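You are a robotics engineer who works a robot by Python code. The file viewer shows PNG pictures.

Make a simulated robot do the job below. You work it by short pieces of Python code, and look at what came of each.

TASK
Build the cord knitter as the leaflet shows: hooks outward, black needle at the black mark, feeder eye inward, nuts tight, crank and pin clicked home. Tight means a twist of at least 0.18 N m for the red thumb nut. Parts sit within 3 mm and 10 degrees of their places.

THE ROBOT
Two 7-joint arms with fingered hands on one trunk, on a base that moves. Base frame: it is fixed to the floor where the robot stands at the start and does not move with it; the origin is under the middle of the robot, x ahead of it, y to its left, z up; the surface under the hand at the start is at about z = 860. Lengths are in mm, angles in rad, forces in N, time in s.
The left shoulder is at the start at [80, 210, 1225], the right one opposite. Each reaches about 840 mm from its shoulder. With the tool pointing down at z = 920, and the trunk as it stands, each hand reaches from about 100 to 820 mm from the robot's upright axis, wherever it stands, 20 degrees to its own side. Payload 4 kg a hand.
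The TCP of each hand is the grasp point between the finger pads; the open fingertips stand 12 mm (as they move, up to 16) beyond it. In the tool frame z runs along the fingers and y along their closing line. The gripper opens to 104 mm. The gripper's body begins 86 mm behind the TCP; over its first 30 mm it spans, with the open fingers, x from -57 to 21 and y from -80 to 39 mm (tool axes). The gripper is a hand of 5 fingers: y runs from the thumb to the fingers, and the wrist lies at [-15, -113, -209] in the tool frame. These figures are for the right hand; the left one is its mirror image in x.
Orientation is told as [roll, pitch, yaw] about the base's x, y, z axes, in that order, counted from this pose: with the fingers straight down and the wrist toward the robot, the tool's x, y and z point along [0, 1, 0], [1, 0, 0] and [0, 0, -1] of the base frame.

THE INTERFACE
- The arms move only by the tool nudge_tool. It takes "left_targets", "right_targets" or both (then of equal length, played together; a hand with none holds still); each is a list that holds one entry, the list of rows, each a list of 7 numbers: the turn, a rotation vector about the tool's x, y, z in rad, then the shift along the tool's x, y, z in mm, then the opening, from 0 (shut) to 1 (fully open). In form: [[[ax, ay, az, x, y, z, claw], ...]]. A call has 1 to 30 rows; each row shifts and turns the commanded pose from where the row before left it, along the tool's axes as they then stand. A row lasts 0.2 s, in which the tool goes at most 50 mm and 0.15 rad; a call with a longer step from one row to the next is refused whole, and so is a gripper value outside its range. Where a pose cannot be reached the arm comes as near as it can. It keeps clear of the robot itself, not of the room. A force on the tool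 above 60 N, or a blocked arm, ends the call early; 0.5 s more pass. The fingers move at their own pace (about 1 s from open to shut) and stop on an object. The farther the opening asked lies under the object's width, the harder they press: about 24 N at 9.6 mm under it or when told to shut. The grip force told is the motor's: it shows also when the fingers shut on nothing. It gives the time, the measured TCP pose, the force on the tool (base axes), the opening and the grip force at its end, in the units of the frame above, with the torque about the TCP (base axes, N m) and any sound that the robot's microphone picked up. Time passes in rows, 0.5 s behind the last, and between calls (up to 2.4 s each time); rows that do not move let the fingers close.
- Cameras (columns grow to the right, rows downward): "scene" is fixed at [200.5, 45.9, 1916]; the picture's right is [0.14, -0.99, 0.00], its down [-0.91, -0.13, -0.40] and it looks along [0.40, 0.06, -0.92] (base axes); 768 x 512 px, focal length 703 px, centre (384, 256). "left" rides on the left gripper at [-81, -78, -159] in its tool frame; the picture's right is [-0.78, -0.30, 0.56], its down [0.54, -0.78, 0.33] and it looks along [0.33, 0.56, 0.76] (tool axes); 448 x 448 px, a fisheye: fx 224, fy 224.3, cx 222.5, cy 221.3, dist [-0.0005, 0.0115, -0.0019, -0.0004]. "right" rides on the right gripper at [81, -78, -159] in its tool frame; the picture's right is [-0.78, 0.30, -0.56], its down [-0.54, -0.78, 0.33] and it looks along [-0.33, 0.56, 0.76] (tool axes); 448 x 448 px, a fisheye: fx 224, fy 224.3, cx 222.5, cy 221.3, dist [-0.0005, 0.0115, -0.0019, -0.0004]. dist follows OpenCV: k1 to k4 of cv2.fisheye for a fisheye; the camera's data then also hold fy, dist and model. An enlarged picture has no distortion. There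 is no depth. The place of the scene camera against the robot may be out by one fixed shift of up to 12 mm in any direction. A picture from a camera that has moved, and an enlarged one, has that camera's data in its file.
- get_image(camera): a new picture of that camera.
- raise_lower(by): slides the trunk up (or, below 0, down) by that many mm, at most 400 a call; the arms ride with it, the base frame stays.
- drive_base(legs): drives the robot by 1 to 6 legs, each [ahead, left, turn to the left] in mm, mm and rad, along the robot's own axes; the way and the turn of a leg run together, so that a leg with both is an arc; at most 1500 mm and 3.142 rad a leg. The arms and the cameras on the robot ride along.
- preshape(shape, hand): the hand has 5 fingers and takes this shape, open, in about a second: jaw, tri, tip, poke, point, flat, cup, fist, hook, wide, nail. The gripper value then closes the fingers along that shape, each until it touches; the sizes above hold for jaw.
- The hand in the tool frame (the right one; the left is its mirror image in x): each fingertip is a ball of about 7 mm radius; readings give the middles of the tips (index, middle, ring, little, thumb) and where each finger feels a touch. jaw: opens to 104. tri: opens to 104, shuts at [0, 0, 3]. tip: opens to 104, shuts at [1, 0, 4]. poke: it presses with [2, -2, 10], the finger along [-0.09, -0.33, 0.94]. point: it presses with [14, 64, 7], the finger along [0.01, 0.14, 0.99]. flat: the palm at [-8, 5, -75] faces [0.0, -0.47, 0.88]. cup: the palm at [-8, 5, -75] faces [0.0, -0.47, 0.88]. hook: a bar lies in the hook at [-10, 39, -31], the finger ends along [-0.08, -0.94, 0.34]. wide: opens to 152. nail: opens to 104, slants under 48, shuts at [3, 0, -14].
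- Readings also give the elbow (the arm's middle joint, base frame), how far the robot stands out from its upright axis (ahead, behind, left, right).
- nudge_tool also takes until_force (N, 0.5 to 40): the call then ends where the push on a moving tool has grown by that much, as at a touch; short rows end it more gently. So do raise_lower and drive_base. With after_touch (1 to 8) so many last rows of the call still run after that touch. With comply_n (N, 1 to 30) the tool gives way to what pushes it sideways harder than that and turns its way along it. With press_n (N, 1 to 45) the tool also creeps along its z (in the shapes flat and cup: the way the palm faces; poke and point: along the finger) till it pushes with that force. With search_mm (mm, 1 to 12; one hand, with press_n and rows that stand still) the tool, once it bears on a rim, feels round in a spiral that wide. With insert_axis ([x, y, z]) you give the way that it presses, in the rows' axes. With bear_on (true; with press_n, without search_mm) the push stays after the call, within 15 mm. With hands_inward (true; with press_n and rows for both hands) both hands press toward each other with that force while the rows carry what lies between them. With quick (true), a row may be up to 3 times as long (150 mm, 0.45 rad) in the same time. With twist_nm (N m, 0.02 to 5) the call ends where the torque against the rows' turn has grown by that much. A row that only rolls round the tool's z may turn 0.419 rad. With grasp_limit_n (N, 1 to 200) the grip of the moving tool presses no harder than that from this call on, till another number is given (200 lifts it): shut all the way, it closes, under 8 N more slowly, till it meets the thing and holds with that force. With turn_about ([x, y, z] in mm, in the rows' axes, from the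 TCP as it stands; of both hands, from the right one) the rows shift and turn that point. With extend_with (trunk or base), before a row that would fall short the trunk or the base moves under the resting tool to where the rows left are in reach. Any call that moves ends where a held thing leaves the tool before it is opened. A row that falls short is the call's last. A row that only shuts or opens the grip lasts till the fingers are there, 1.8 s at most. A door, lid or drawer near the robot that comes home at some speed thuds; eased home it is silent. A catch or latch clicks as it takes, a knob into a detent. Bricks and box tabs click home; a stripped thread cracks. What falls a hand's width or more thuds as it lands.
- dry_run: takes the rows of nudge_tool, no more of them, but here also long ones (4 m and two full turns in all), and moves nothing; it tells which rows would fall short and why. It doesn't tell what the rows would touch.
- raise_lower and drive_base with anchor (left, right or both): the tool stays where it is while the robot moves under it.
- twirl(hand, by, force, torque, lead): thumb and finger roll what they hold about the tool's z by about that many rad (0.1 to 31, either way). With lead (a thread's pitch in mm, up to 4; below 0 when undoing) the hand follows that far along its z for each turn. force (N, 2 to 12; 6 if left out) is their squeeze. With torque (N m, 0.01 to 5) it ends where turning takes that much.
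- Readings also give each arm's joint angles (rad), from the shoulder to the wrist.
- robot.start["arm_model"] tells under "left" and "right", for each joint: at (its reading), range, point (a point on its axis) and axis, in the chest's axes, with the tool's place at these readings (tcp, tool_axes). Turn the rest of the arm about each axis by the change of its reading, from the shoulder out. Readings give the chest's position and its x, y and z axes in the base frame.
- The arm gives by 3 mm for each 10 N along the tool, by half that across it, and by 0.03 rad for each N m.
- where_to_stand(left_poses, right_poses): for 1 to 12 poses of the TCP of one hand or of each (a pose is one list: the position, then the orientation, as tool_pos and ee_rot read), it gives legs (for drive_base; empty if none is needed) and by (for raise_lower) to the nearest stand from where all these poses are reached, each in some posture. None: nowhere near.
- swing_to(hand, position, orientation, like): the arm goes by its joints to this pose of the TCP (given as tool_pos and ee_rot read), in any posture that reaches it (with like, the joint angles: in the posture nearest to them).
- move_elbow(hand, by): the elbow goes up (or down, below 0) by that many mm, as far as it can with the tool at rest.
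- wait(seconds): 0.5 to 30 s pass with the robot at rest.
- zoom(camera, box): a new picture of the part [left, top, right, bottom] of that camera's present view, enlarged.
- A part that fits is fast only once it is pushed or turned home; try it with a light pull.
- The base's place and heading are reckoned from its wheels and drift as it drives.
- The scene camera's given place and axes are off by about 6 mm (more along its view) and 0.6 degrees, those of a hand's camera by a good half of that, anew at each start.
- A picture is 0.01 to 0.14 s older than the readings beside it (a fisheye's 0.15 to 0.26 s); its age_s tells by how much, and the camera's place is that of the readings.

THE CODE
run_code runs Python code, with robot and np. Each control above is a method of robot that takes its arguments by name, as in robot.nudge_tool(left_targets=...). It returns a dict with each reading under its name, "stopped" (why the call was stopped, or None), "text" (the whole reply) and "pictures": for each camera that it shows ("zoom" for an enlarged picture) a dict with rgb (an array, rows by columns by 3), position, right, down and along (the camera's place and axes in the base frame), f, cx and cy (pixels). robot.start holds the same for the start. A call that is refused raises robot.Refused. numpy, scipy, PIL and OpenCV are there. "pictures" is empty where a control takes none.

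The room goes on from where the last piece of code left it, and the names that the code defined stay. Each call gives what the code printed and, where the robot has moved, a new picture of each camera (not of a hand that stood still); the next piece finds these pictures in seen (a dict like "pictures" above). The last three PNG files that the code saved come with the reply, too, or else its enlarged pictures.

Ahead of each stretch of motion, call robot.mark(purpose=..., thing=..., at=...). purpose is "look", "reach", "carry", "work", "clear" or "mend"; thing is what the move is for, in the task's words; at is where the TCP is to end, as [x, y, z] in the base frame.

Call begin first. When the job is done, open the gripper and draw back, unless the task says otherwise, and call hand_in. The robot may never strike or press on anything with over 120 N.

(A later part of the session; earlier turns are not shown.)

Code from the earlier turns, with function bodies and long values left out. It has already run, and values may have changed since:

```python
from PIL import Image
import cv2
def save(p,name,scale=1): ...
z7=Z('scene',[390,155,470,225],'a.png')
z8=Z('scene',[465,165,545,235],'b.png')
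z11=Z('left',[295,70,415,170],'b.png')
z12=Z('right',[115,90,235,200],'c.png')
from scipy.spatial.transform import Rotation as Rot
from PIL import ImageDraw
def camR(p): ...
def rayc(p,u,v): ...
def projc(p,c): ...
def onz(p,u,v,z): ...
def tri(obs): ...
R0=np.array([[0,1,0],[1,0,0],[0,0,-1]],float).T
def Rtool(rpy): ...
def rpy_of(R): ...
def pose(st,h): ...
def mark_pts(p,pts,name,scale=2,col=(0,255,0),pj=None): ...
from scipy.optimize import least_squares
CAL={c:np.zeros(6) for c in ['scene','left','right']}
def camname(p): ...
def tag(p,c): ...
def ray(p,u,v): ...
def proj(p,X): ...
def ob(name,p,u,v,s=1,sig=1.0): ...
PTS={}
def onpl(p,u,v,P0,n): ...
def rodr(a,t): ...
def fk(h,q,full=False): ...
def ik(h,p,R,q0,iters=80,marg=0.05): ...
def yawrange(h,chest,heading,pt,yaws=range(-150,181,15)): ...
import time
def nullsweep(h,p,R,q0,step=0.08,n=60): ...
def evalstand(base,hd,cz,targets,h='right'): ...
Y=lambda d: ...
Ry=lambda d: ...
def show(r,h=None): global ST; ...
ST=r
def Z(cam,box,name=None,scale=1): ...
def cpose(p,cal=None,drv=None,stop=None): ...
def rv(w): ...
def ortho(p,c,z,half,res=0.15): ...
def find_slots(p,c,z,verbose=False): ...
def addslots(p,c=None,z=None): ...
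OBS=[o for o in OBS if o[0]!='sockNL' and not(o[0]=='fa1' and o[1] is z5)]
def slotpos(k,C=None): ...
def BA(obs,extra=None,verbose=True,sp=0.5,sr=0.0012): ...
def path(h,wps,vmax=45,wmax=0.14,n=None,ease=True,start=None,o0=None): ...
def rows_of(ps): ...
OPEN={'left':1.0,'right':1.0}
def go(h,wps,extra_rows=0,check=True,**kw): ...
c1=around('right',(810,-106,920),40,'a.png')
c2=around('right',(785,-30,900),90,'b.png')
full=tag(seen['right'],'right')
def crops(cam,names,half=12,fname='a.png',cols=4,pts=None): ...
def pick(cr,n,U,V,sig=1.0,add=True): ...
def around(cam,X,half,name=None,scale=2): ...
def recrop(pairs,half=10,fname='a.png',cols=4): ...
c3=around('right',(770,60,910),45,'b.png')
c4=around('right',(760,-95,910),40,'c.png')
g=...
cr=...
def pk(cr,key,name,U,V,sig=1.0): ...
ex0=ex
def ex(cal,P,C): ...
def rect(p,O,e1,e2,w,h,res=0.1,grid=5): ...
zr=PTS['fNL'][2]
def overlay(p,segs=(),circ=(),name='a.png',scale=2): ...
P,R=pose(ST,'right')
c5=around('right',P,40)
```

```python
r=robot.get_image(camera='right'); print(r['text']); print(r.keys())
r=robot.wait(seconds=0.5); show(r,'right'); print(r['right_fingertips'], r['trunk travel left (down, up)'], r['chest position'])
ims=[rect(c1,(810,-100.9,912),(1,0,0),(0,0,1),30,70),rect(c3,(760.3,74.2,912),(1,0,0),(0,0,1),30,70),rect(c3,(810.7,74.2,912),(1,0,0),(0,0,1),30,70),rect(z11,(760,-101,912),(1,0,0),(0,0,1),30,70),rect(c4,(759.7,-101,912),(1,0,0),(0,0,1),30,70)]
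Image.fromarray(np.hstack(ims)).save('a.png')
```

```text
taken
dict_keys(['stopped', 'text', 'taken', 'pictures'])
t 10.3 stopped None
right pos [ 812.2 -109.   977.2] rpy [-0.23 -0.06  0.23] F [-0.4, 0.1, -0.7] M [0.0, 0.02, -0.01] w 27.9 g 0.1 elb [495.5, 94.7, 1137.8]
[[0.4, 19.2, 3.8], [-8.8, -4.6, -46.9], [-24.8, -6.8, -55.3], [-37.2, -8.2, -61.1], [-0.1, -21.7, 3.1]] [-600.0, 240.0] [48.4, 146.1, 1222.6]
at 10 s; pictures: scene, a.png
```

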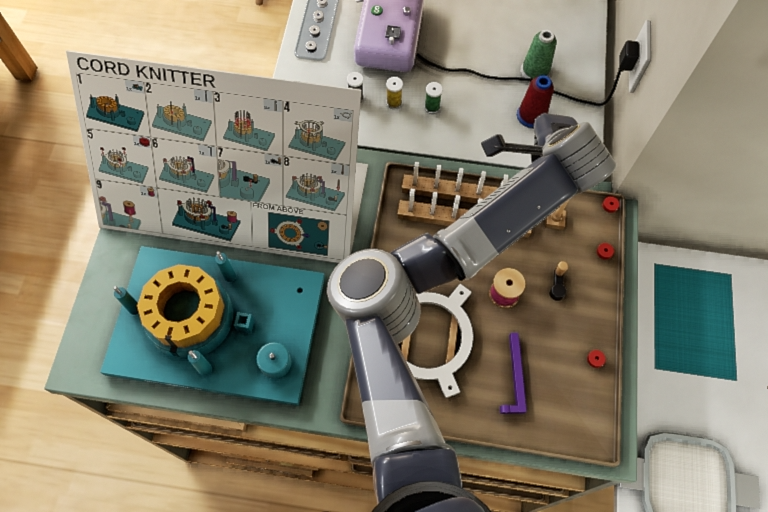

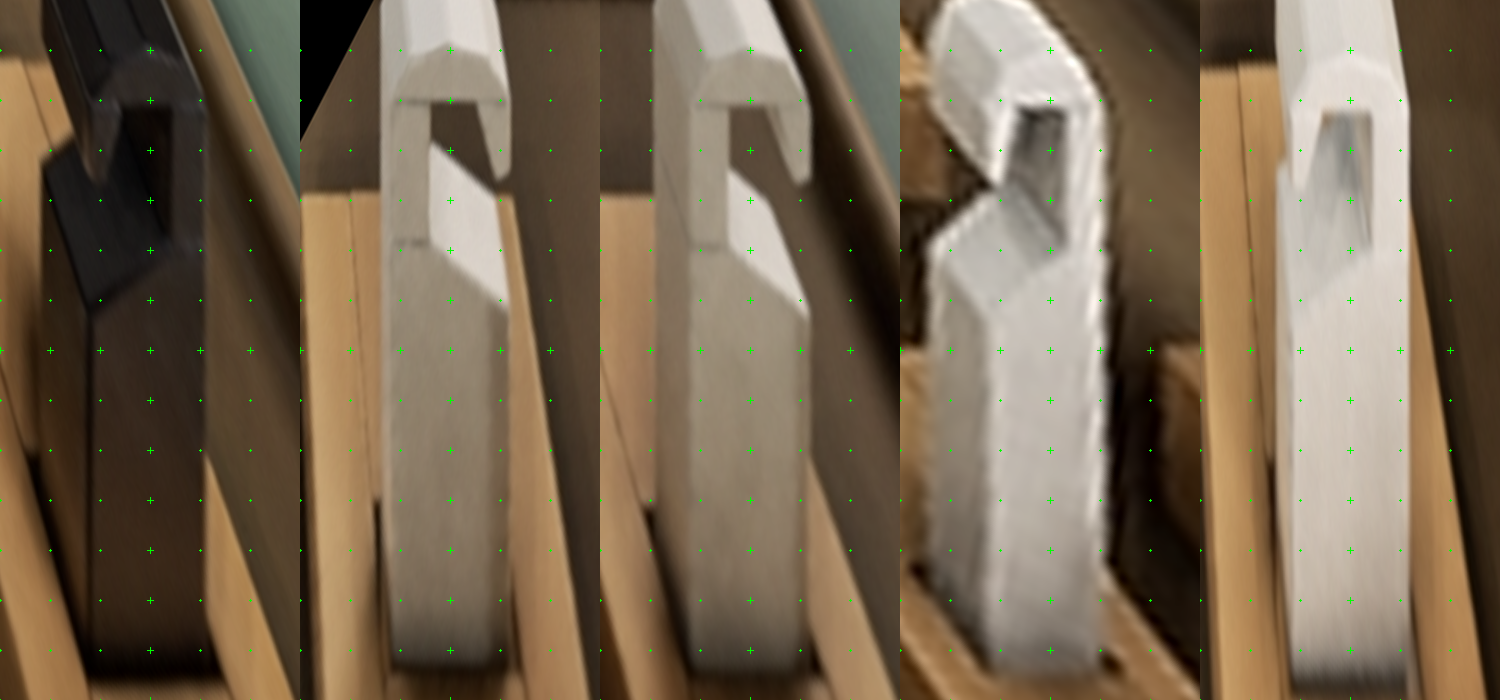

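```python
c5b=around('right',P,40)
print(c5['position'],c5b['position'],c5['cx'],c5['cy'],c5b['cx'],c5b['cy'],c5['f'],c5b['f'])
def shift(p,q,box):
    a=cv2.cvtColor(np.asarray(p['rgb']).astype(np.uint8),cv2.COLOR_RGB2GRAY).astype(np.float32); b=cv2.cvtColor(np.asarray(q['rgb']).astype(np.uint8),cv2.COLOR_RGB2GRAY).astype(np.float32)
    l,t,r_,bt=box; m=cv2.matchTemplate(b,a[t:bt,l:r_],cv2.TM_CCOEFF_NORMED); _,mx,_,loc=cv2.minMaxLoc(m)
    return np.array([loc[0]-l-(q['cx']-p['cx']),loc[1]-t-(q['cy']-p['cy'])]),mx
print('needle',shift(c5,c5b,(20,200,120,300)),'index',shift(c5,c5b,(200,50,300,160)),'thumb',shift(c5,c5b,(130,250,220,360)))
X=np.array([810,-104,938.]); print(proj(c5b,X)-proj(c5,X)-[c5b['cx']-c5['cx'],c5b['cy']-c5['cy']])
print(ST['text'])
```

```text
[ 734.   -26.7 1135. ] [ 733.4  -27.5 1135. ] 248.6 -15.1 254.1 -9.1 1179.3 1181.1
needle (array([-1.5, -1. ]), 0.9923771023750305) index (array([ 3.5, -9. ]), 0.9384623169898987) thumb (array([-2.5, 12. ]), 0.9733200073242188)
[-5.05 -5.08]
t: 10.3
left_tool_pos: [373.6, 638.5, 1144.1]
left_ee_rot: [-0.001, 0.002, 0.526]
left_contact_force: [-0.1, -0.7, -0.6]
left_mean force: [-0.19, 0.19, -0.16]
left_moment: [-0.01, -0.01, -0.02]
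left_gripper_width: 103.8
left_grasp_force: 0.1
left_shape: jaw
left_fingertips: [[-5.6, 58.1, 2.1], [11.4, 58.8, 4.4], [27.8, 59.6, 0.4], [42.4, 56.7, -19.1], [-0.2, -58.8, 2.4]]
left_joint angles: [0.56, 1.164, -0.457, 1.7, 0.62, -2.019, 0.278]
left_elbow: [125.0, 608.9, 1087.6]
right_tool_pos: [812.2, -109.0, 977.2]
right_ee_rot: [-0.004, -0.001, 0.004]
right_contact_force: [-0.4, 0.1, -0.7]
right_mean force: [0.06, 0.27, -0.14]
right_moment: [0.0, 0.02, -0.01]
right_gripper_width: 27.9
right_grasp_force: 0.1
right_shape: tip
right_fingertips: [[0.4, 19.2, 3.8], [-8.8, -4.6, -46.9], [-24.8, -6.8, -55.3], [-37.2, -8.2, -61.1], [-0.1, -21.7, 3.1]]
right_joint angles: [0.272, 1.309, 1.271, 1.091, -0.735, -1.239, -0.82]
right_elbow: [495.5, 94.7, 1137.8]
trunk travel left (down, up): [-600.0, 240.0]
robot x, y, heading: [46.9, 143.4, 0.522]
stands out: [608.0, 270.0, 429.0, 669.0]
chest position: [48.4, 146.1, 1222.6]
chest axes: [[0.8643, 0.503, -0.0031], [-0.5031, 0.8643, 0.0004], [0.0029, 0.0012, 1.0]]
at 10 s; pictures: 072_zoom.png
```

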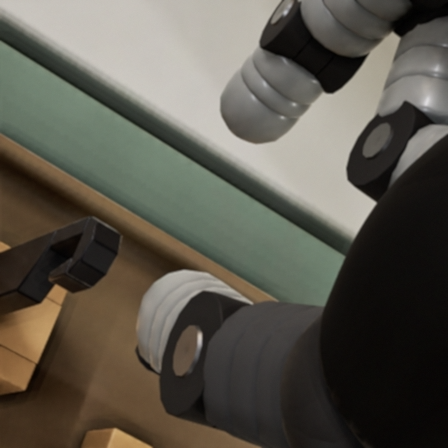

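```python
def cmd_tips(h,row=None):
    d=robot.dry_run(**{h+'_targets':[[row or [0,0,0,0,0,0,OPEN[h]]]]})
    return np.array(d[h+' fingertips at the last pose, as now bent (base frame)']),d['text']
print(cmd_tips('right'))
print(cmd_tips('right',[0,0,0,0,-1000,0,.25]))
# nominal camera pose in the tool frame
Rc_nom=np.array([[-0.7753,-0.5357,-0.3346],[0.2969,-0.7767,0.5556],[-0.5575,0.3314,0.7612]]); U,_,Vt=np.linalg.svd(Rc_nom); Rc_nom=U@Vt
tc_nom=np.array([81.,-78.,-159.])
def handeye():
    c=CAL['right']; return tc_nom+Rc_nom@c[3:],Rc_nom@rv(c[:3])
def toolray(p,u,v):
    t,R=handeye(); return t,R@rayc(p,u,v)
def toolproj(p,X):
    t,R=handeye(); return projc(p,R.T@(np.array(X,float)-t))
def tool_of(p):
    o,R=cpose(p); t,Rc=handeye(); Rt=R@Rc.T; return o-Rt@t,Rt
print(handeye()[0]); Pt,Rt=tool_of(c5b); print(Pt,np.degrees(rpy_of(Rt)),tool_of(c5)[0])
overlay(c5b,segs=[[Pt+Rt@[0,-30,3.5],Pt+Rt@[0,30,3.5]]],circ=[(Pt+Rt@np.array(ST['right_fingertips'][i]),7) for i in (0,4)],name='a.png')
```

```text
(array([[ 829., -108.,  972.],
       [ 806., -117., 1023.],
       [ 803., -133., 1031.],
       [ 802., -145., 1037.],
       [ 789., -108.,  973.]]), 'every row is in reach\nright fingertips at the last pose, as now bent (base frame): [[829.0, -108.0, 972.0], [806.0, -117.0, 1023.0], [803.0, -133.0, 1031.0], [802.0, -145.0, 1037.0], [789.0, -108.0, 973.0]]')
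(array([[-171., -109.,  972.],
       [-194., -118., 1023.],
       [-197., -134., 1031.],
       [-198., -146., 1037.],
       [-211., -109.,  973.]]), "right hand would fall short: row 1 (row 1: the arm would meet the robot's body; short by 583.0 mm and 0.0 rad; the last pose is in reach with the trunk moved by 150.0 mm; with extend_with the robot looks for a place from which the rows are in reach)\nright fingertips at the last pose, as now bent (base frame): [[-171.0, -109.0, 972.0], [-194.0, -118.0, 1023.0], [-197.0, -134.0, 1031.0], [-198.0, -146.0, 1037.0], [-211.0, -109.0, 973.0]]")
[  80.27  -76.81 -155.84]
[ 811.94 -108.72  976.38] [-0.11 -0.16  0.07] [ 812.5  -107.68  976.  ]
at 10 s; pictures: scene, a.png
```

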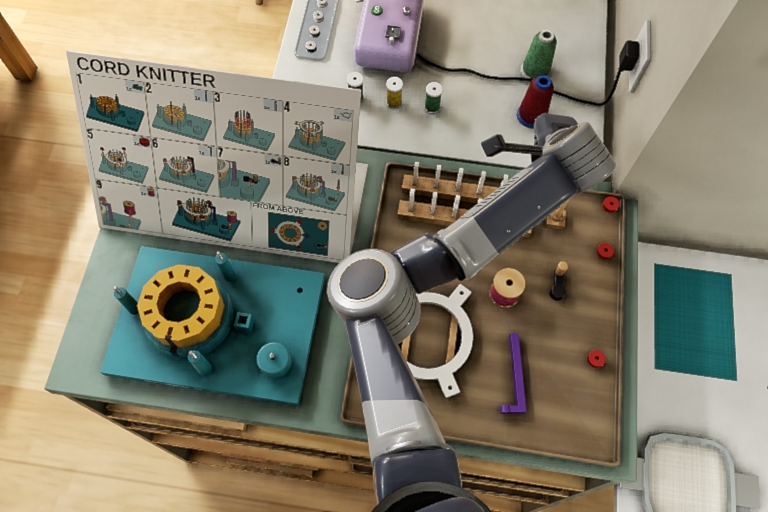

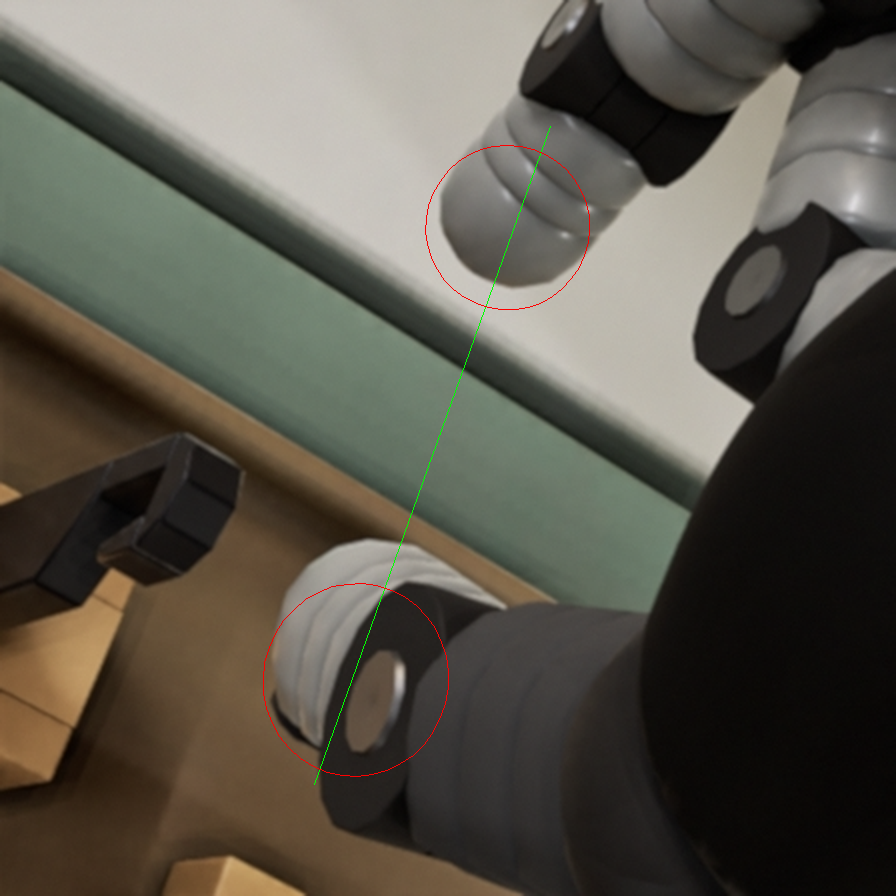

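```python
def cmdpose(h):
    o=OPEN[h]; t0=cmd_tips(h)[0]
    P=np.mean([t0.mean(0)]+[cmd_tips(h,[*(np.eye(3)[i]*3.1415),0,0,0,o])[0].mean(0) for i in range(3)],0)
    ax=[(cmd_tips(h,[0,0,0,*(np.eye(3)[i]*3000.37),o])[0]-t0).mean(0)/3000.37 for i in range(2)]
    M=np.array([ax[0],ax[1],np.cross(ax[0],ax[1])]).T; U,_,Vt=np.linalg.svd(M); return P,U@Vt
t0=time.time(); CMD={'right':cmdpose('right')}; print(time.time()-t0,CMD['right'][0],np.degrees(rpy_of(CMD['right'][1])))
LOG=[]
def go(h,wps,extra_rows=1,check=True,pre=None,**kw):
    pk={k:kw.pop(k) for k in ['vmax','wmax','n','ease'] if k in kw}
    ps=path(h,wps,start=CMD[h],**pk); rr=rows_of(ps)
    if pre: rr=[[0,0,0,0,0,0,o] for o in pre]+rr
    rr+= [[0,0,0,0,0,0,rr[-1][6]]]*extra_rows
    assert len(rr)<=30,len(rr)
    if check:
        d=robot.dry_run(**{h+'_targets':[rr]})
        if 'every row is in reach' not in d['text']:
            print('DRY:',d['text']); raise RuntimeError('dry')
    return run(h,rr,end=ps[-1][:2],**kw)
def run(h,rr,end=None,**kw):
    r=robot.nudge_tool(**{h+'_targets':[[[float(v) for v in x] for x in rr]]},**kw); OPEN[h]=float(rr[-1][6]); show(r,h)
    odd=r['stopped'] is not None or any(k in kw for k in ['press_n','comply_n','until_force','twist_nm']) or end is None
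    CMD[h]=cmdpose(h) if odd else end
    P,R=pose(r,h); print(' rows',len(rr),'cmd',CMD[h][0],'meas-cmd',P-CMD[h][0],np.degrees(Rot.from_matrix(R@CMD[h][1].T).as_rotvec()),'tips',r[h+'_fingertips'][0],r[h+'_fingertips'][4])
    LOG.append((r['t'],h,CMD[h],(P,R)))
    for l in r['text'].split('\n'):
        k=l.split(':')[0]
        if (k not in robot.start or k=='stopped') and 'joints allow' not in k and not k.startswith('left_mean'): print('  >',l)
    return r
C0=CMD['right'][0]
robot.mark(purpose='reach',thing='black needle',at=[810,-104,936])
r=go('right',[(C0+[-3.2,4.2,-22],Y(0),.25),(C0+[-3.2,4.2,-40],Y(0),.25)],vmax=20)
d1=around('right',(810,-104,925),38,'a.png')
```

```text
Traceback (most recent call last):
  File "code29", line 7, in <module>
    t0=time.time(); CMD={'right':cmdpose('right')}; print(time.time()-t0,CMD['right'][0],np.degrees(rpy_of(CMD['right'][1])))
                                 ~~~~~~~^^^^^^^^^
  File "code29", line 5, in cmdpose
    ax=[(cmd_tips(h,[0,0,0,*(np.eye(3)[i]*3000.37),o])[0]-t0).mean(0)/3000.37 for i in range(2)]
         ~~~~~~~~^^^^^^^^^^^^^^^^^^^^^^^^^^^^^^^^^^^^^
  File "code28", line 3, in cmd_tips
    d=robot.dry_run(**{h+'_targets':[[row or [0,0,0,0,0,0,OPEN[h]]]]})
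Refused: 3000.37 is not a number from -1500 to 1500
at 10 s; pictures: scene
```

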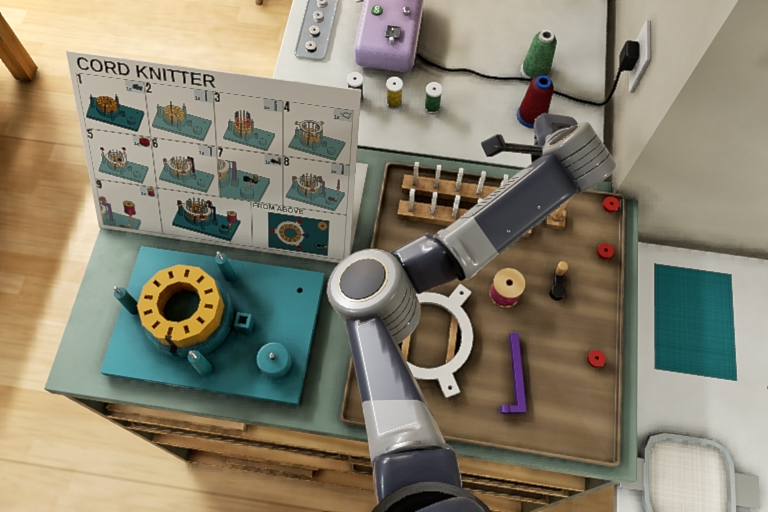

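```python
def cmdpose(h):
    o=OPEN[h]; t0=cmd_tips(h)[0]
    P=np.mean([t0.mean(0)]+[cmd_tips(h,[*(np.eye(3)[i]*3.14),0,0,0,o])[0].mean(0) for i in range(3)],0)
    ax=[(cmd_tips(h,[0,0,0,*(np.eye(3)[i]*1400.37),o])[0]-t0).mean(0)/1400.37 for i in range(2)]
    M=np.array([ax[0],ax[1],np.cross(ax[0],ax[1])]).T; U,_,Vt=np.linalg.svd(M); return P,U@Vt
t0=time.time(); CMD={'right':cmdpose('right')}; print(time.time()-t0,CMD['right'][0],np.degrees(rpy_of(CMD['right'][1])))
LOG=[]
def go(h,wps,extra_rows=1,check=True,pre=None,**kw):
    pk={k:kw.pop(k) for k in ['vmax','wmax','n','ease'] if k in kw}
    ps=path(h,wps,start=CMD[h],**pk); rr=rows_of(ps)
    if pre: rr=[[0,0,0,0,0,0,o] for o in pre]+rr
    rr+= [[0,0,0,0,0,0,rr[-1][6]]]*extra_rows
    assert len(rr)<=30,len(rr)
    if check:
        d=robot.dry_run(**{h+'_targets':[rr]})
        if 'every row is in reach' not in d['text']:
            print('DRY:',d['text']); raise RuntimeError('dry')
    return run(h,rr,end=ps[-1][:2],**kw)
def run(h,rr,end=None,**kw):
    r=robot.nudge_tool(**{h+'_targets':[[[float(v) for v in x] for x in rr]]},**kw); OPEN[h]=float(rr[-1][6]); show(r,h)
    odd=r['stopped'] is not None or any(k in kw for k in ['press_n','comply_n','until_force','twist_nm']) or end is None
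    CMD[h]=cmdpose(h) if odd else end
    P,R=pose(r,h); print(' rows',len(rr),'cmd',CMD[h][0],'meas-cmd',P-CMD[h][0],np.degrees(Rot.from_matrix(R@CMD[h][1].T).as_rotvec()),'tips',r[h+'_fingertips'][0],r[h+'_fingertips'][4])
    LOG.append((r['t'],h,CMD[h],(P,R)))
    for l in r['text'].split('\n'):
        k=l.split(':')[0]
        if (k not in robot.start or k=='stopped') and 'joints allow' not in k and not k.startswith('left_mean'): print('  >',l)
    return r
C0=CMD['right'][0]
assert np.linalg.norm(C0-[809.6,-108,976])<2
robot.mark(purpose='reach',thing='black needle',at=[810,-104,936])
r=go('right',[(C0+[-3.2,4.2,-22],Y(0),.25),(C0+[-3.2,4.2,-40],Y(0),.25)],vmax=20)
d1=around('right',(810,-104,925),38,'a.png')
```

```text
8.191334962844849 [ 809.9 -108.   976. ] [-0.08  0.    0.04]
t 11.5 stopped None
right pos [ 808.  -103.8  935.5] rpy [-0.11 -0.17  0.23] F [-0.1, 0.3, 0.0] M [-0.04, 0.04, 0.0] w 27.9 g 0.1 elb [485.3, 97.6, 1118.8]
 rows 5 cmd [ 806.7 -103.8  936. ] meas-cmd [ 1.3  0.  -0.5] [-0.11 -0.17  0.23] tips [0.4, 19.2, 3.8] [-0.1, -21.7, 3.1]
at 11 s; pictures: scene, right, a.png
```

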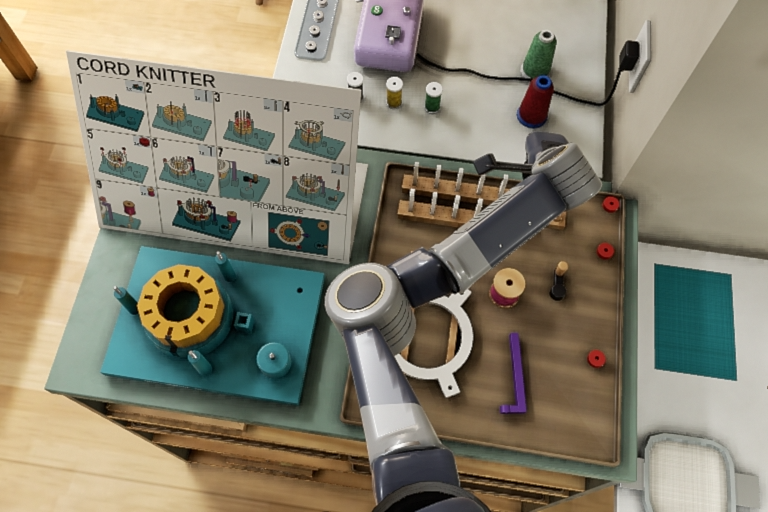

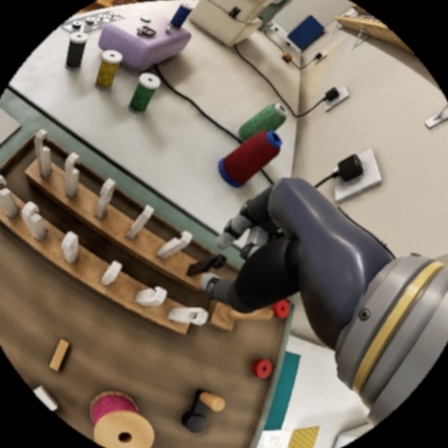

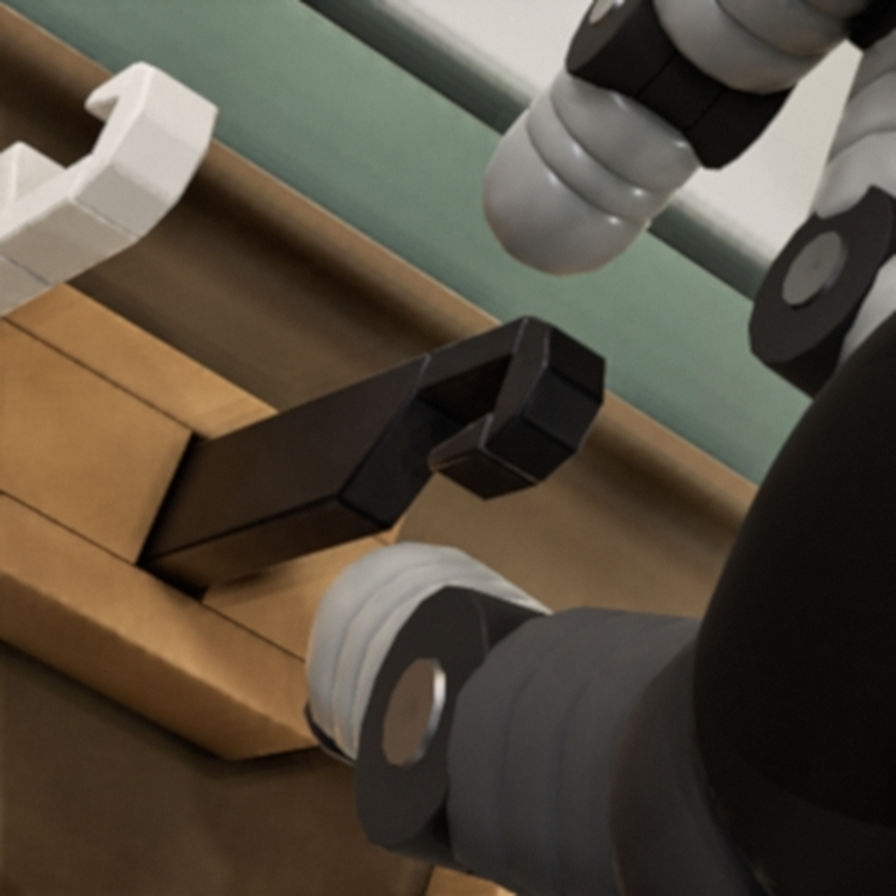

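```python
NL=78.0
def needle_segs(top,Rn,L=None):
    """top: apex; Rn columns: hook dir, side, up"""
    L=L or NL; w=5.8;t=2.9
    prof=[(-w,-L),(-w,-5.5),(-4,-1.7),(0,0),(4,-1.7),(w,-5.5),(w,-13),(2.8,-5.5),(-2.2,-5.5),(-2.2,-20),(w,-26.5),(w,-L),(-w,-L)]
    f=lambda a,b,c: np.array(top)+Rn@[a,b,c]
    S=[[f(a,s,c) for a,c in prof] for s in (-t,t)]
    S+=[[f(a,-t,c),f(a,t,c)] for a,c in prof]
    return S
Rz=lambda d:Rot.from_euler('z',d,degrees=True).as_matrix()
Pt,Rt=tool_of(d1); print(Pt)
top=Pt+Rt@[-0.1,0.7,-6]
overlay(d1,segs=needle_segs(top,Rt@R0.T@Rz(180),60)+[([Pt+Rt@[0,-30,3.5],Pt+Rt@[0,30,3.5]],(255,0,0))],name='a.png');
```

```text
[ 808.25 -102.87  935.6 ]
at 11 s; pictures: a.png
```

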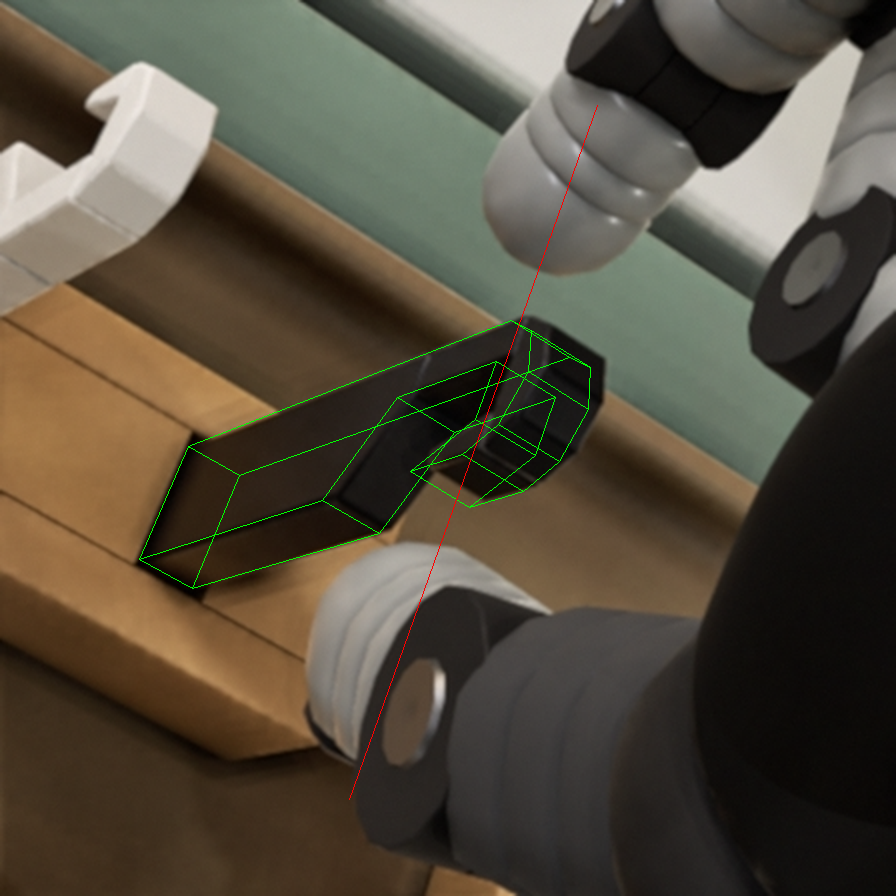

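```python
def rel(h,d,o,turn=(0,0,0)):
    R=CMD[h][1]; return [*(R.T@np.array(turn,float)),*(R.T@np.array(d,float)),o]
C0=CMD['right'][0]; dd=np.array([0.6,-0.5,0.3])
r=run('right',[rel('right',dd,0.2),rel('right',(0,0,0),0),rel('right',(0,0,0),0)],end=(C0+dd,CMD['right'][1]),grasp_limit_n=14)
d2=around('right',(810,-104,925),38,'a.png')
```

```text
t 13.8 stopped None
right pos [ 808.3 -103.8  935.4] rpy [-0.23 -0.29  0.17] F [1.7, 0.9, 1.1] M [0.02, -0.11, 0.02] w 10.4 g 13.8 elb [485.3, 97.6, 1118.8]
 rows 3 cmd [ 807.3 -104.3  936.3] meas-cmd [ 1.   0.5 -0.9] [-0.23 -0.29  0.17] tips [0.8, 8.3, 3.3] [0.3, -7.2, 1.0]
  > right_mean force: [0.94, 0.17, -0.03]
  > right_touch: [[1.4, 7.1, 3.7], -, -, -, [0.4, -4.0, -5.1]]
at 14 s; pictures: scene, right, a.png
```

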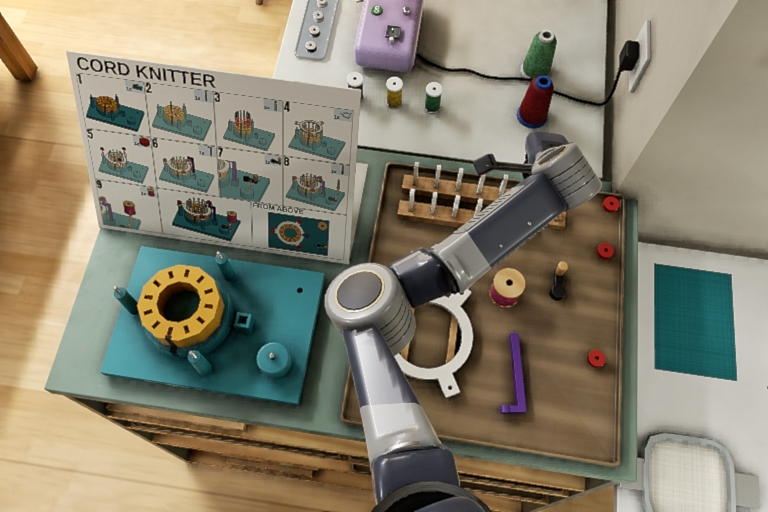

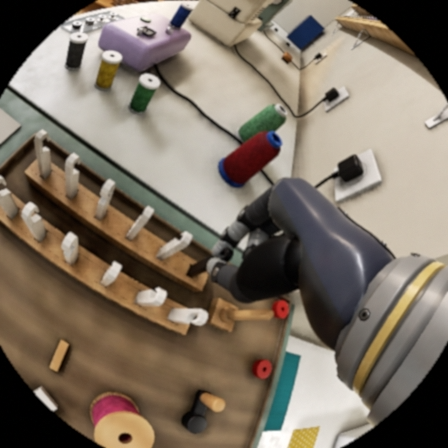

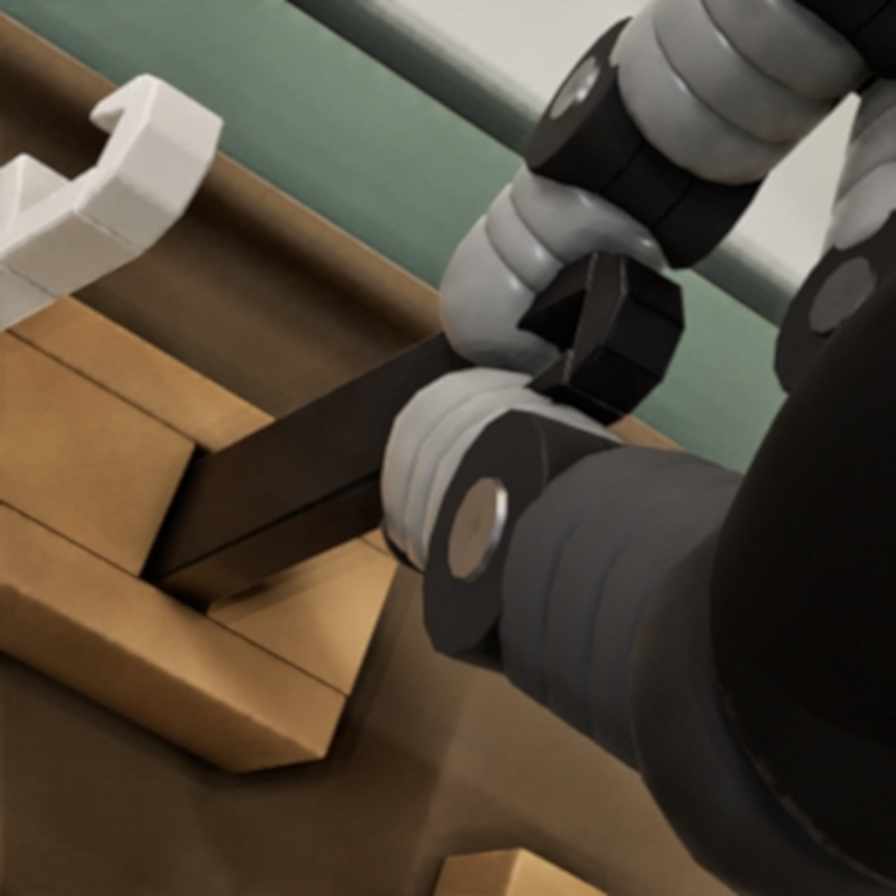

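```python
r=robot.wait(seconds=0.5); show(r,'right'); print(r['right_fingertips'],r.get('right_touch'),r['right_mean force'])
d3=around('right',(810,-104,925),38,'a.png')
Pt,Rt=tool_of(d3)
overlay(d3,segs=needle_segs([809.9,-103.9,942],Rz(180),60),circ=[(Pt+Rt@np.array(ST['right_fingertips'][i]),7) for i in (0,4)],name='a.png');
```

```text
t 14.3 stopped None
right pos [ 808.2 -103.9  935.4] rpy [-0.23 -0.29  0.06] F [1.7, 0.0, 0.7] M [0.01, -0.08, 0.01] w 9.8 g 14.5 elb [485.3, 97.6, 1118.8]
[[0.8, 8.3, 3.3], [-8.4, -3.0, -57.1], [-25.6, -7.4, -64.0], [-36.2, -7.2, -69.1], [0.8, -6.5, 1.1]] [[1.0, 7.5, 2.9], None, None, None, [1.2, -3.7, -5.0]] [1.72, 0.04, 0.53]
at 14 s; pictures: scene, a.png
```

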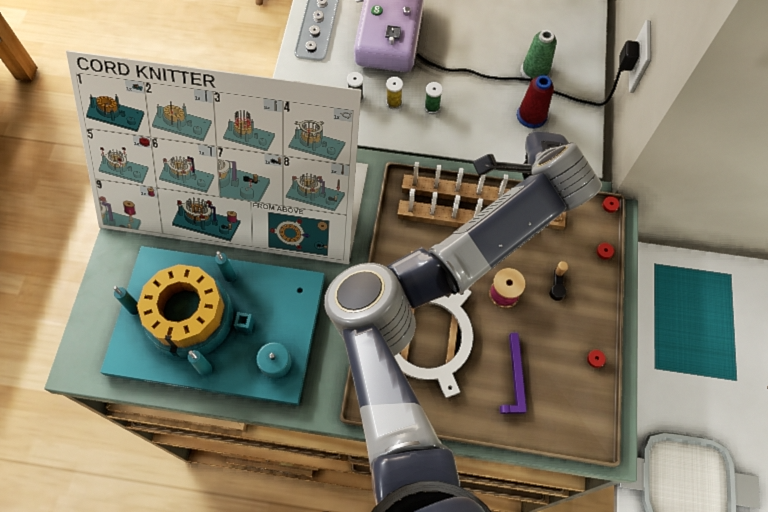

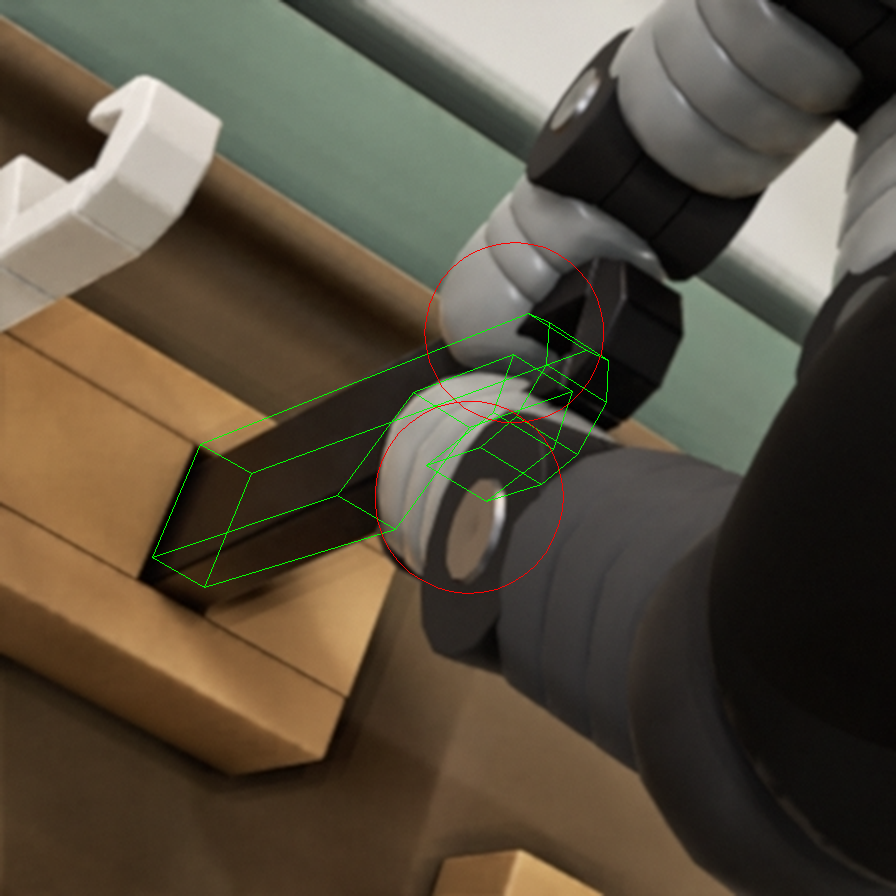

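```python
# model points: (hook dir a, side b, up c); black needle: hook=-x, so side +b = -y
def npts(q):
    w,t,h0,w1,h1,hb,hs=q
    L=[(-w,-t,-h0),(-w1,-t,-h1),(0,-t,0),(w1,-t,-h1),(w,-t,-h0),(-w1,t,-h1),(0,t,0),(w1,t,-h1),(w,t,-h0),(w,-t,-hb),(w,t,-hb),(w,-t,-hs),(w,t,-hs)]
    return np.array(L)
uv1=np.array([(528,317),(551,327),(548,368),(523,415),(482,446),(604,360),(602,400),(578,449),(538,483),(430,462),(487,497),(340,497),(390,528)])/2
def f(x):
    X=x[:3]+(Rz(180)@npts(np.r_[6,x[3:]]).T).T
    return np.r_[np.concatenate([proj(d1,a)-b for a,b in zip(X,uv1)]),(x[2]-942)/0.5]
s=least_squares(f,[810,-104,942,3,5.5,4,1.7,13,26.5]); print(s.x,np.abs(s.fun).max()); NQ=np.r_[6,s.x[3:]]
uv3=np.array([(595,253),(622,258),(624,297),(603,345),(571,378),(680,297),(684,330),(665,378)])/2
def linedist(p,A,B,uv):
    a,b=proj(p,A),proj(p,B); d=(b-a)/np.linalg.norm(b-a); e=np.array(uv)-a; return d[0]*e[1]-d[1]*e[0]
def f(x):
    R=rv(x[3:])@Rz(180); X=x[:3]+(R@npts(NQ).T).T; r=list(np.concatenate([proj(d3,a)-b for a,b in zip(X,uv3)]))
    w,t=NQ[:2]
    for (a,b),pts in [((w,-t),[(160,578),(375,480)]),((-w,-t),[(272,418),(440,335)]),((w,t),[(215,603),(375,530)])]:
        for uv in pts: r.append(linedist(d3,x[:3]+R@[a,b,-30],x[:3]+R@[a,b,-60],np.array(uv)/2))
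    return r
s=least_squares(f,[812,-104,950,0,0,0]); print(s.x[:3],np.degrees(s.x[3:]),np.round(s.fun,1))
print('tool',Rt.T@(s.x[:3]-Pt))
overlay(d3,segs=needle_segs(s.x[:3],rv(s.x[3:])@Rz(180),72),name='a.png');
e1=Z('right',[190,190,290,300],'b.png',2)
```

```text
[ 810.27 -104.09  941.55    2.67    5.56    3.77    1.45   12.44   26.74] 2.2021219860730525
[ 816.14 -105.92  946.37] [1.9  7.37 2.27] [ 0.3  0.   1.5  0.6  2.4 -1.1  2.1 -0.5 -2.3  4.3 -1.3 -2.1 -0.9 -0.7 -1.8 -0.3  0.3 -1.3  1.9 -0.2 -0.8 -0.2]
tool [ -2.16   8.02 -11.7 ]
at 14 s; pictures: a.png, b.png
```

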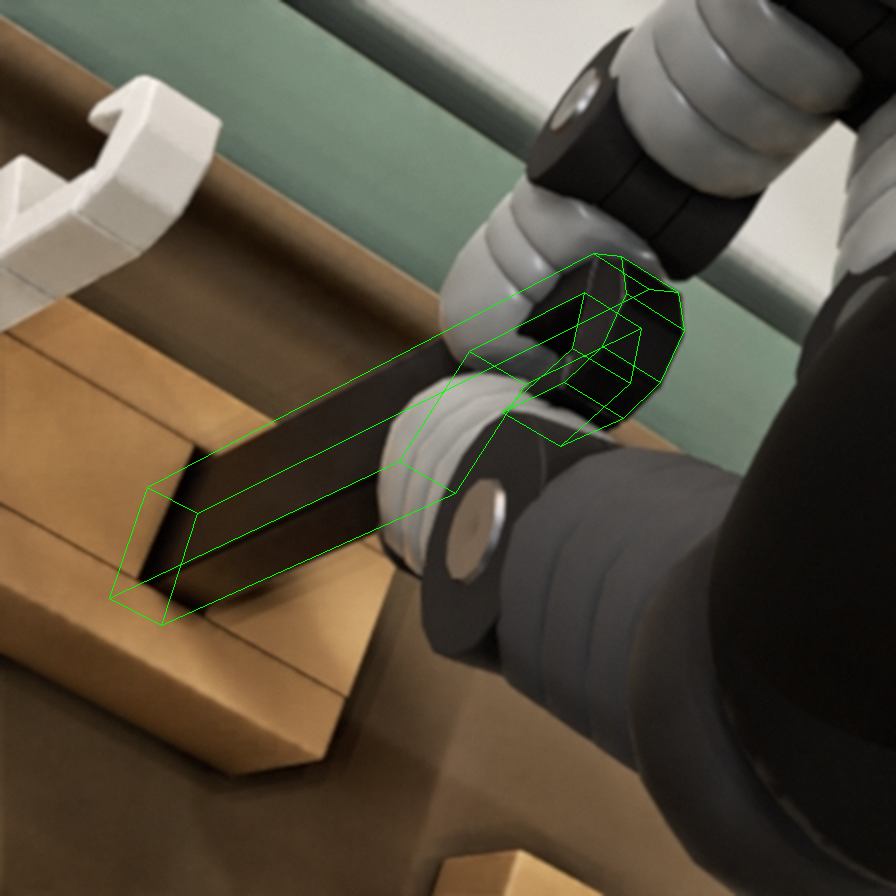

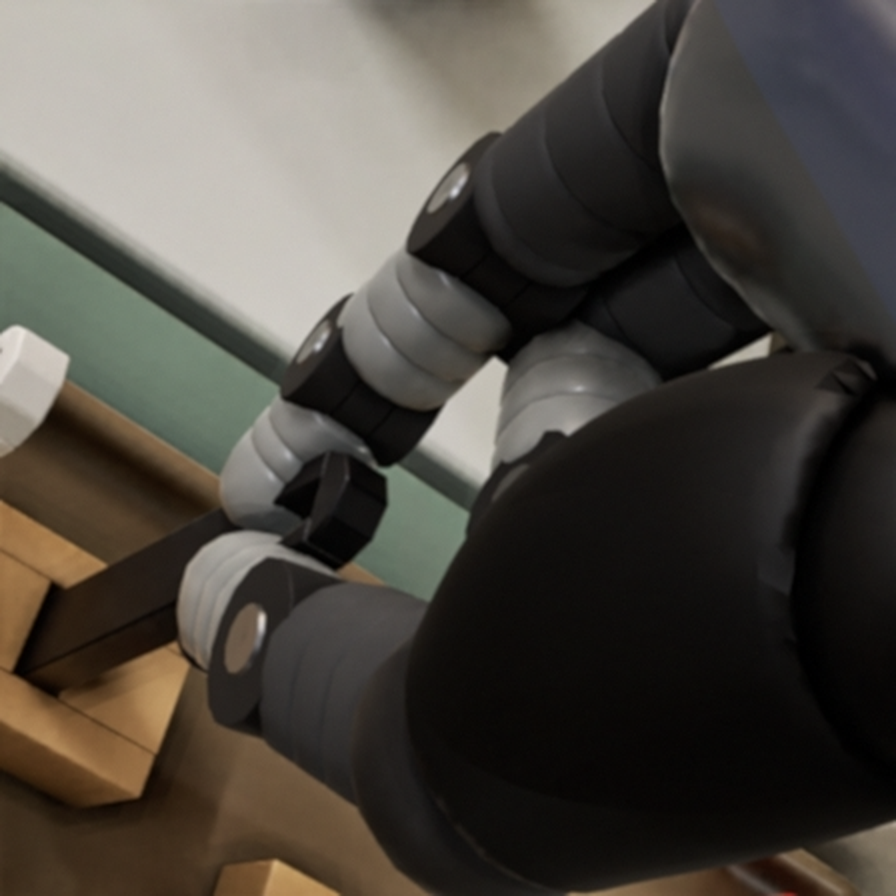

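```python
def onx(p,U,V,x,s=2):
    o,d=toolray(p,U/s,V/s); return o+d*(x-o[0])/d[0]
for x in (8,10):
    print(x,'closed: idx DIP',onx(e1,315,345,x),'idx PIP',onx(e1,450,185,x),'thumb IP',onx(e1,245,638,x+1))
    print('open28: idx DIP',onx(c5b,566,22,x),'thumb IP',onx(c5b,375,700,x+1),'mid DIP',onx(c5b,755,278,x-9))
    print('closed mid DIP',onx(e1,512,485,x-9))
print('block edge',onx(c5b,697,350,0),onx(c5b,525,95,9),onx(c5b,660,185,-9))
e2=Z('left',[300,120,448,300],'a.png',2)
```

```text
8 closed: idx DIP [ 8.   21.87 -8.08] idx PIP [  8.    37.21 -25.89] thumb IP [  9.   -16.58 -17.61]
open28: idx DIP [ 8.   31.36 -8.67] thumb IP [  9.   -29.79 -18.49] mid DIP [ -1.     4.89 -32.71]
closed mid DIP [ -1.     0.69 -38.98]
10 closed: idx DIP [ 10.    19.14 -12.17] idx PIP [ 10.    34.05 -29.49] thumb IP [ 11.   -18.27 -21.49]
open28: idx DIP [ 10.    28.36 -12.74] thumb IP [ 11.   -31.11 -22.34] mid DIP [  1.     2.88 -35.74]
closed mid DIP [  1.    -1.21 -41.86]
block edge [  0.    -0.83 -29.7 ] [ 9.   23.3  -8.21] [-9.   27.47 -2.37]
at 14 s; pictures: a.png
```

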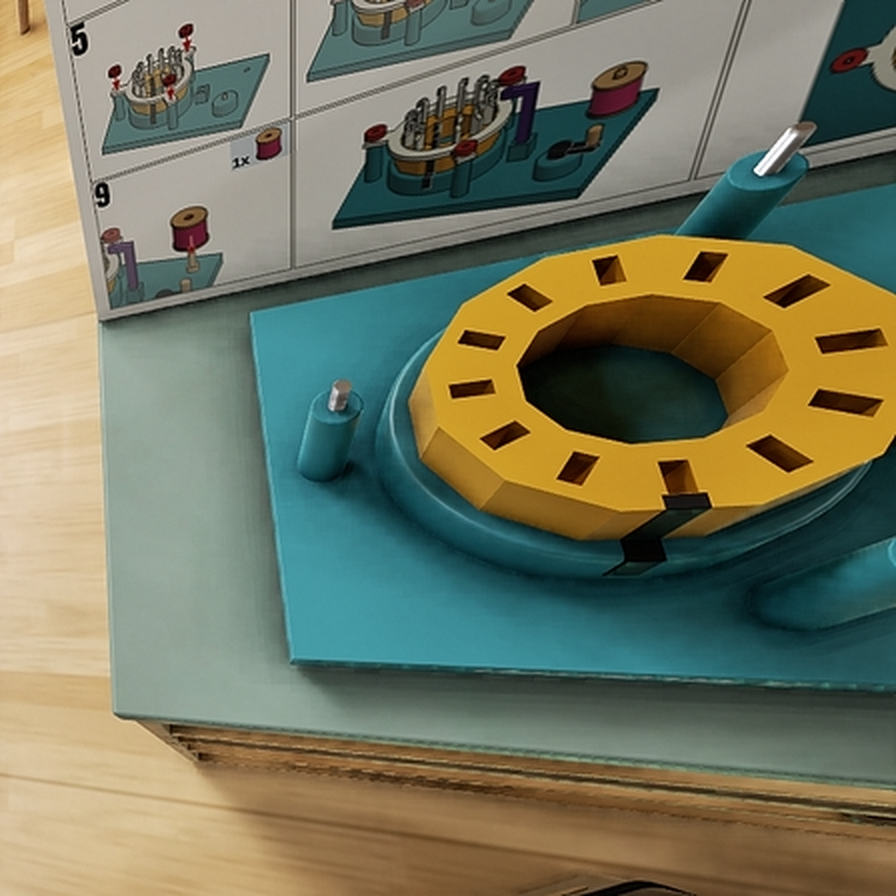

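```python
robot.mark(purpose='mend',thing='black needle',at=[809,-104,926])
C0=CMD['right'][0]
rr=[rel('right',(-0.5,0,-3),0),rel('right',(-0.5,0,-4),0),rel('right',(0,0,-3),0),rel('right',(0.5,0,0),0.22),rel('right',(0,0,0),0.22),rel('right',(0,0,0),0.22)]
r=run('right',rr,end=(C0+[-0.5,0,-10],CMD['right'][1])); print(r['right_fingertips'])
d4=around('right',(810,-104,925),38,'a.png')
Pt,Rt=tool_of(d4); print(Pt)
overlay(d4,segs=needle_segs([809.9,-103.9,942],Rz(180),60),circ=[(Pt+Rt@np.array(ST['right_fingertips'][i]),7) for i in (0,4)],name='a.png');
```

```text
t 17.4 stopped None
right pos [ 805.2 -102.8  926.6] rpy [-0.23 -0.17  0.06] F [0.3, -0.6, -0.1] M [-0.01, 0.0, 0.0] w 25.7 g 0.1 elb [484.2, 98.6, 1117.8]
 rows 6 cmd [ 806.8 -104.3  926.3] meas-cmd [-1.6  1.5  0.3] [-0.23 -0.17  0.06] tips [-0.1, 19.7, 4.0] [1.3, -20.3, 1.5]
  > right_mean force: [0.13, 0.08, 0.0]
[[-0.1, 19.7, 4.0], [-8.7, -3.1, -47.1], [-24.6, -7.2, -55.3], [-36.1, -8.2, -61.9], [1.3, -20.3, 1.5]]
[ 806.83 -106.09  925.02]
at 17 s; pictures: scene, right, a.png
```

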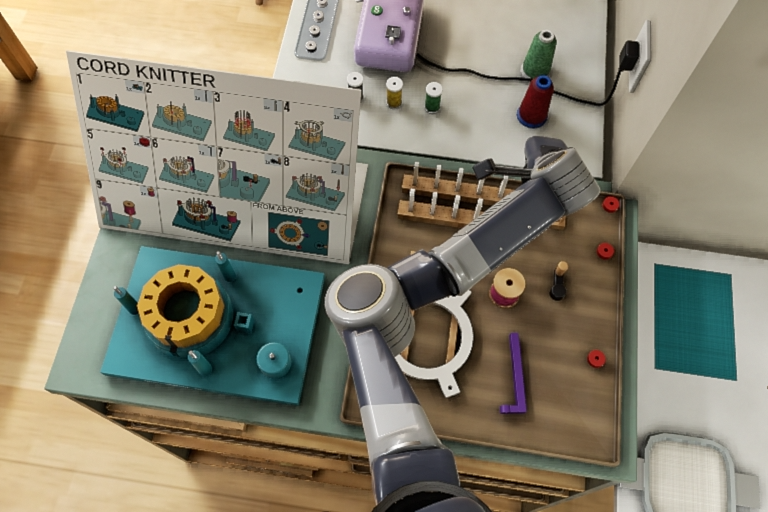

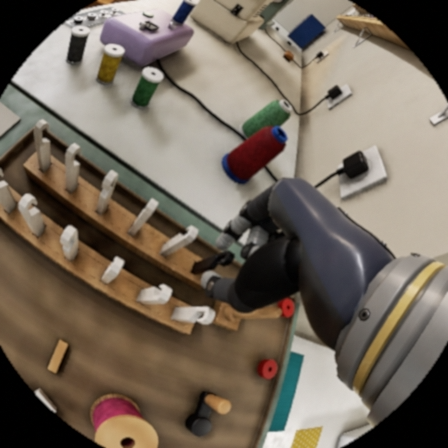

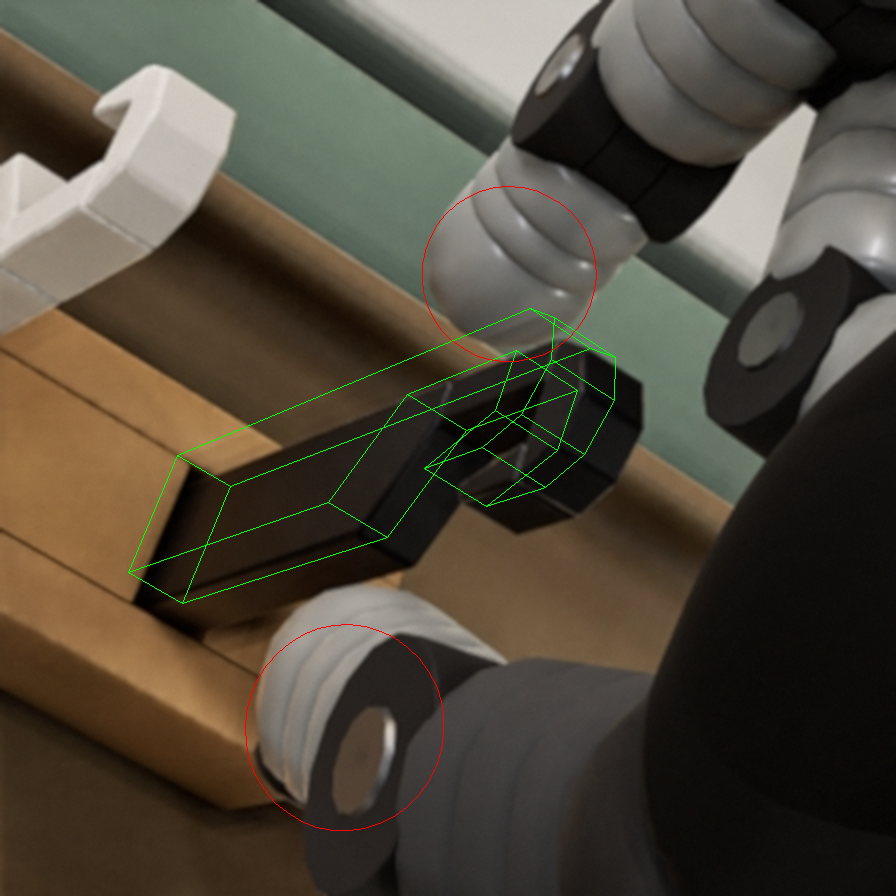

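```python
robot.mark(purpose='reach',thing='black needle',at=[809,-104,913])
C0=CMD['right'][0]
rr=[rel('right',(0.3,0,-5),0.19),rel('right',(0.2,0,-5),0.19),rel('right',(0,0,-2.5),0.19),rel('right',(0,0,0),0.19),rel('right',(0,0,0),0),rel('right',(0,0,0),0),rel('right',(0,0,0),0)]
r=run('right',rr,end=(C0+[0.5,0,-12.5],CMD['right'][1]),grasp_limit_n=7); print(r['right_fingertips'])
d5=around('right',(810,-104,920),38,'a.png')
e3=Z('right',[150,220,270,340],'b.png',2)
```

```text
t 19.9 stopped None
right pos [ 806.2 -104.3  914.5] rpy [-0.29 -0.17  0.11] F [0.8, -0.1, 0.8] M [0.0, -0.02, 0.0] w 9.4 g 7.2 elb [482.3, 96.2, 1110.5]
 rows 7 cmd [ 807.3 -104.3  913.8] meas-cmd [-1.1  0.   0.7] [-0.29 -0.17  0.11] tips [0.7, 9.0, 4.4] [-0.1, -12.5, 2.8]
  > right_mean force: [0.12, 0.01, -0.02]
  > right_touch: [[0.4, 5.3, 3.6], -, -, -, [-0.1, -7.5, 2.8]]
[[0.7, 9.0, 4.4], [-9.1, -3.2, -53.9], [-25.1, -7.1, -63.7], [-35.6, -6.5, -68.0], [-0.1, -12.5, 2.8]]
at 20 s; pictures: scene, right, a.png, b.png
```

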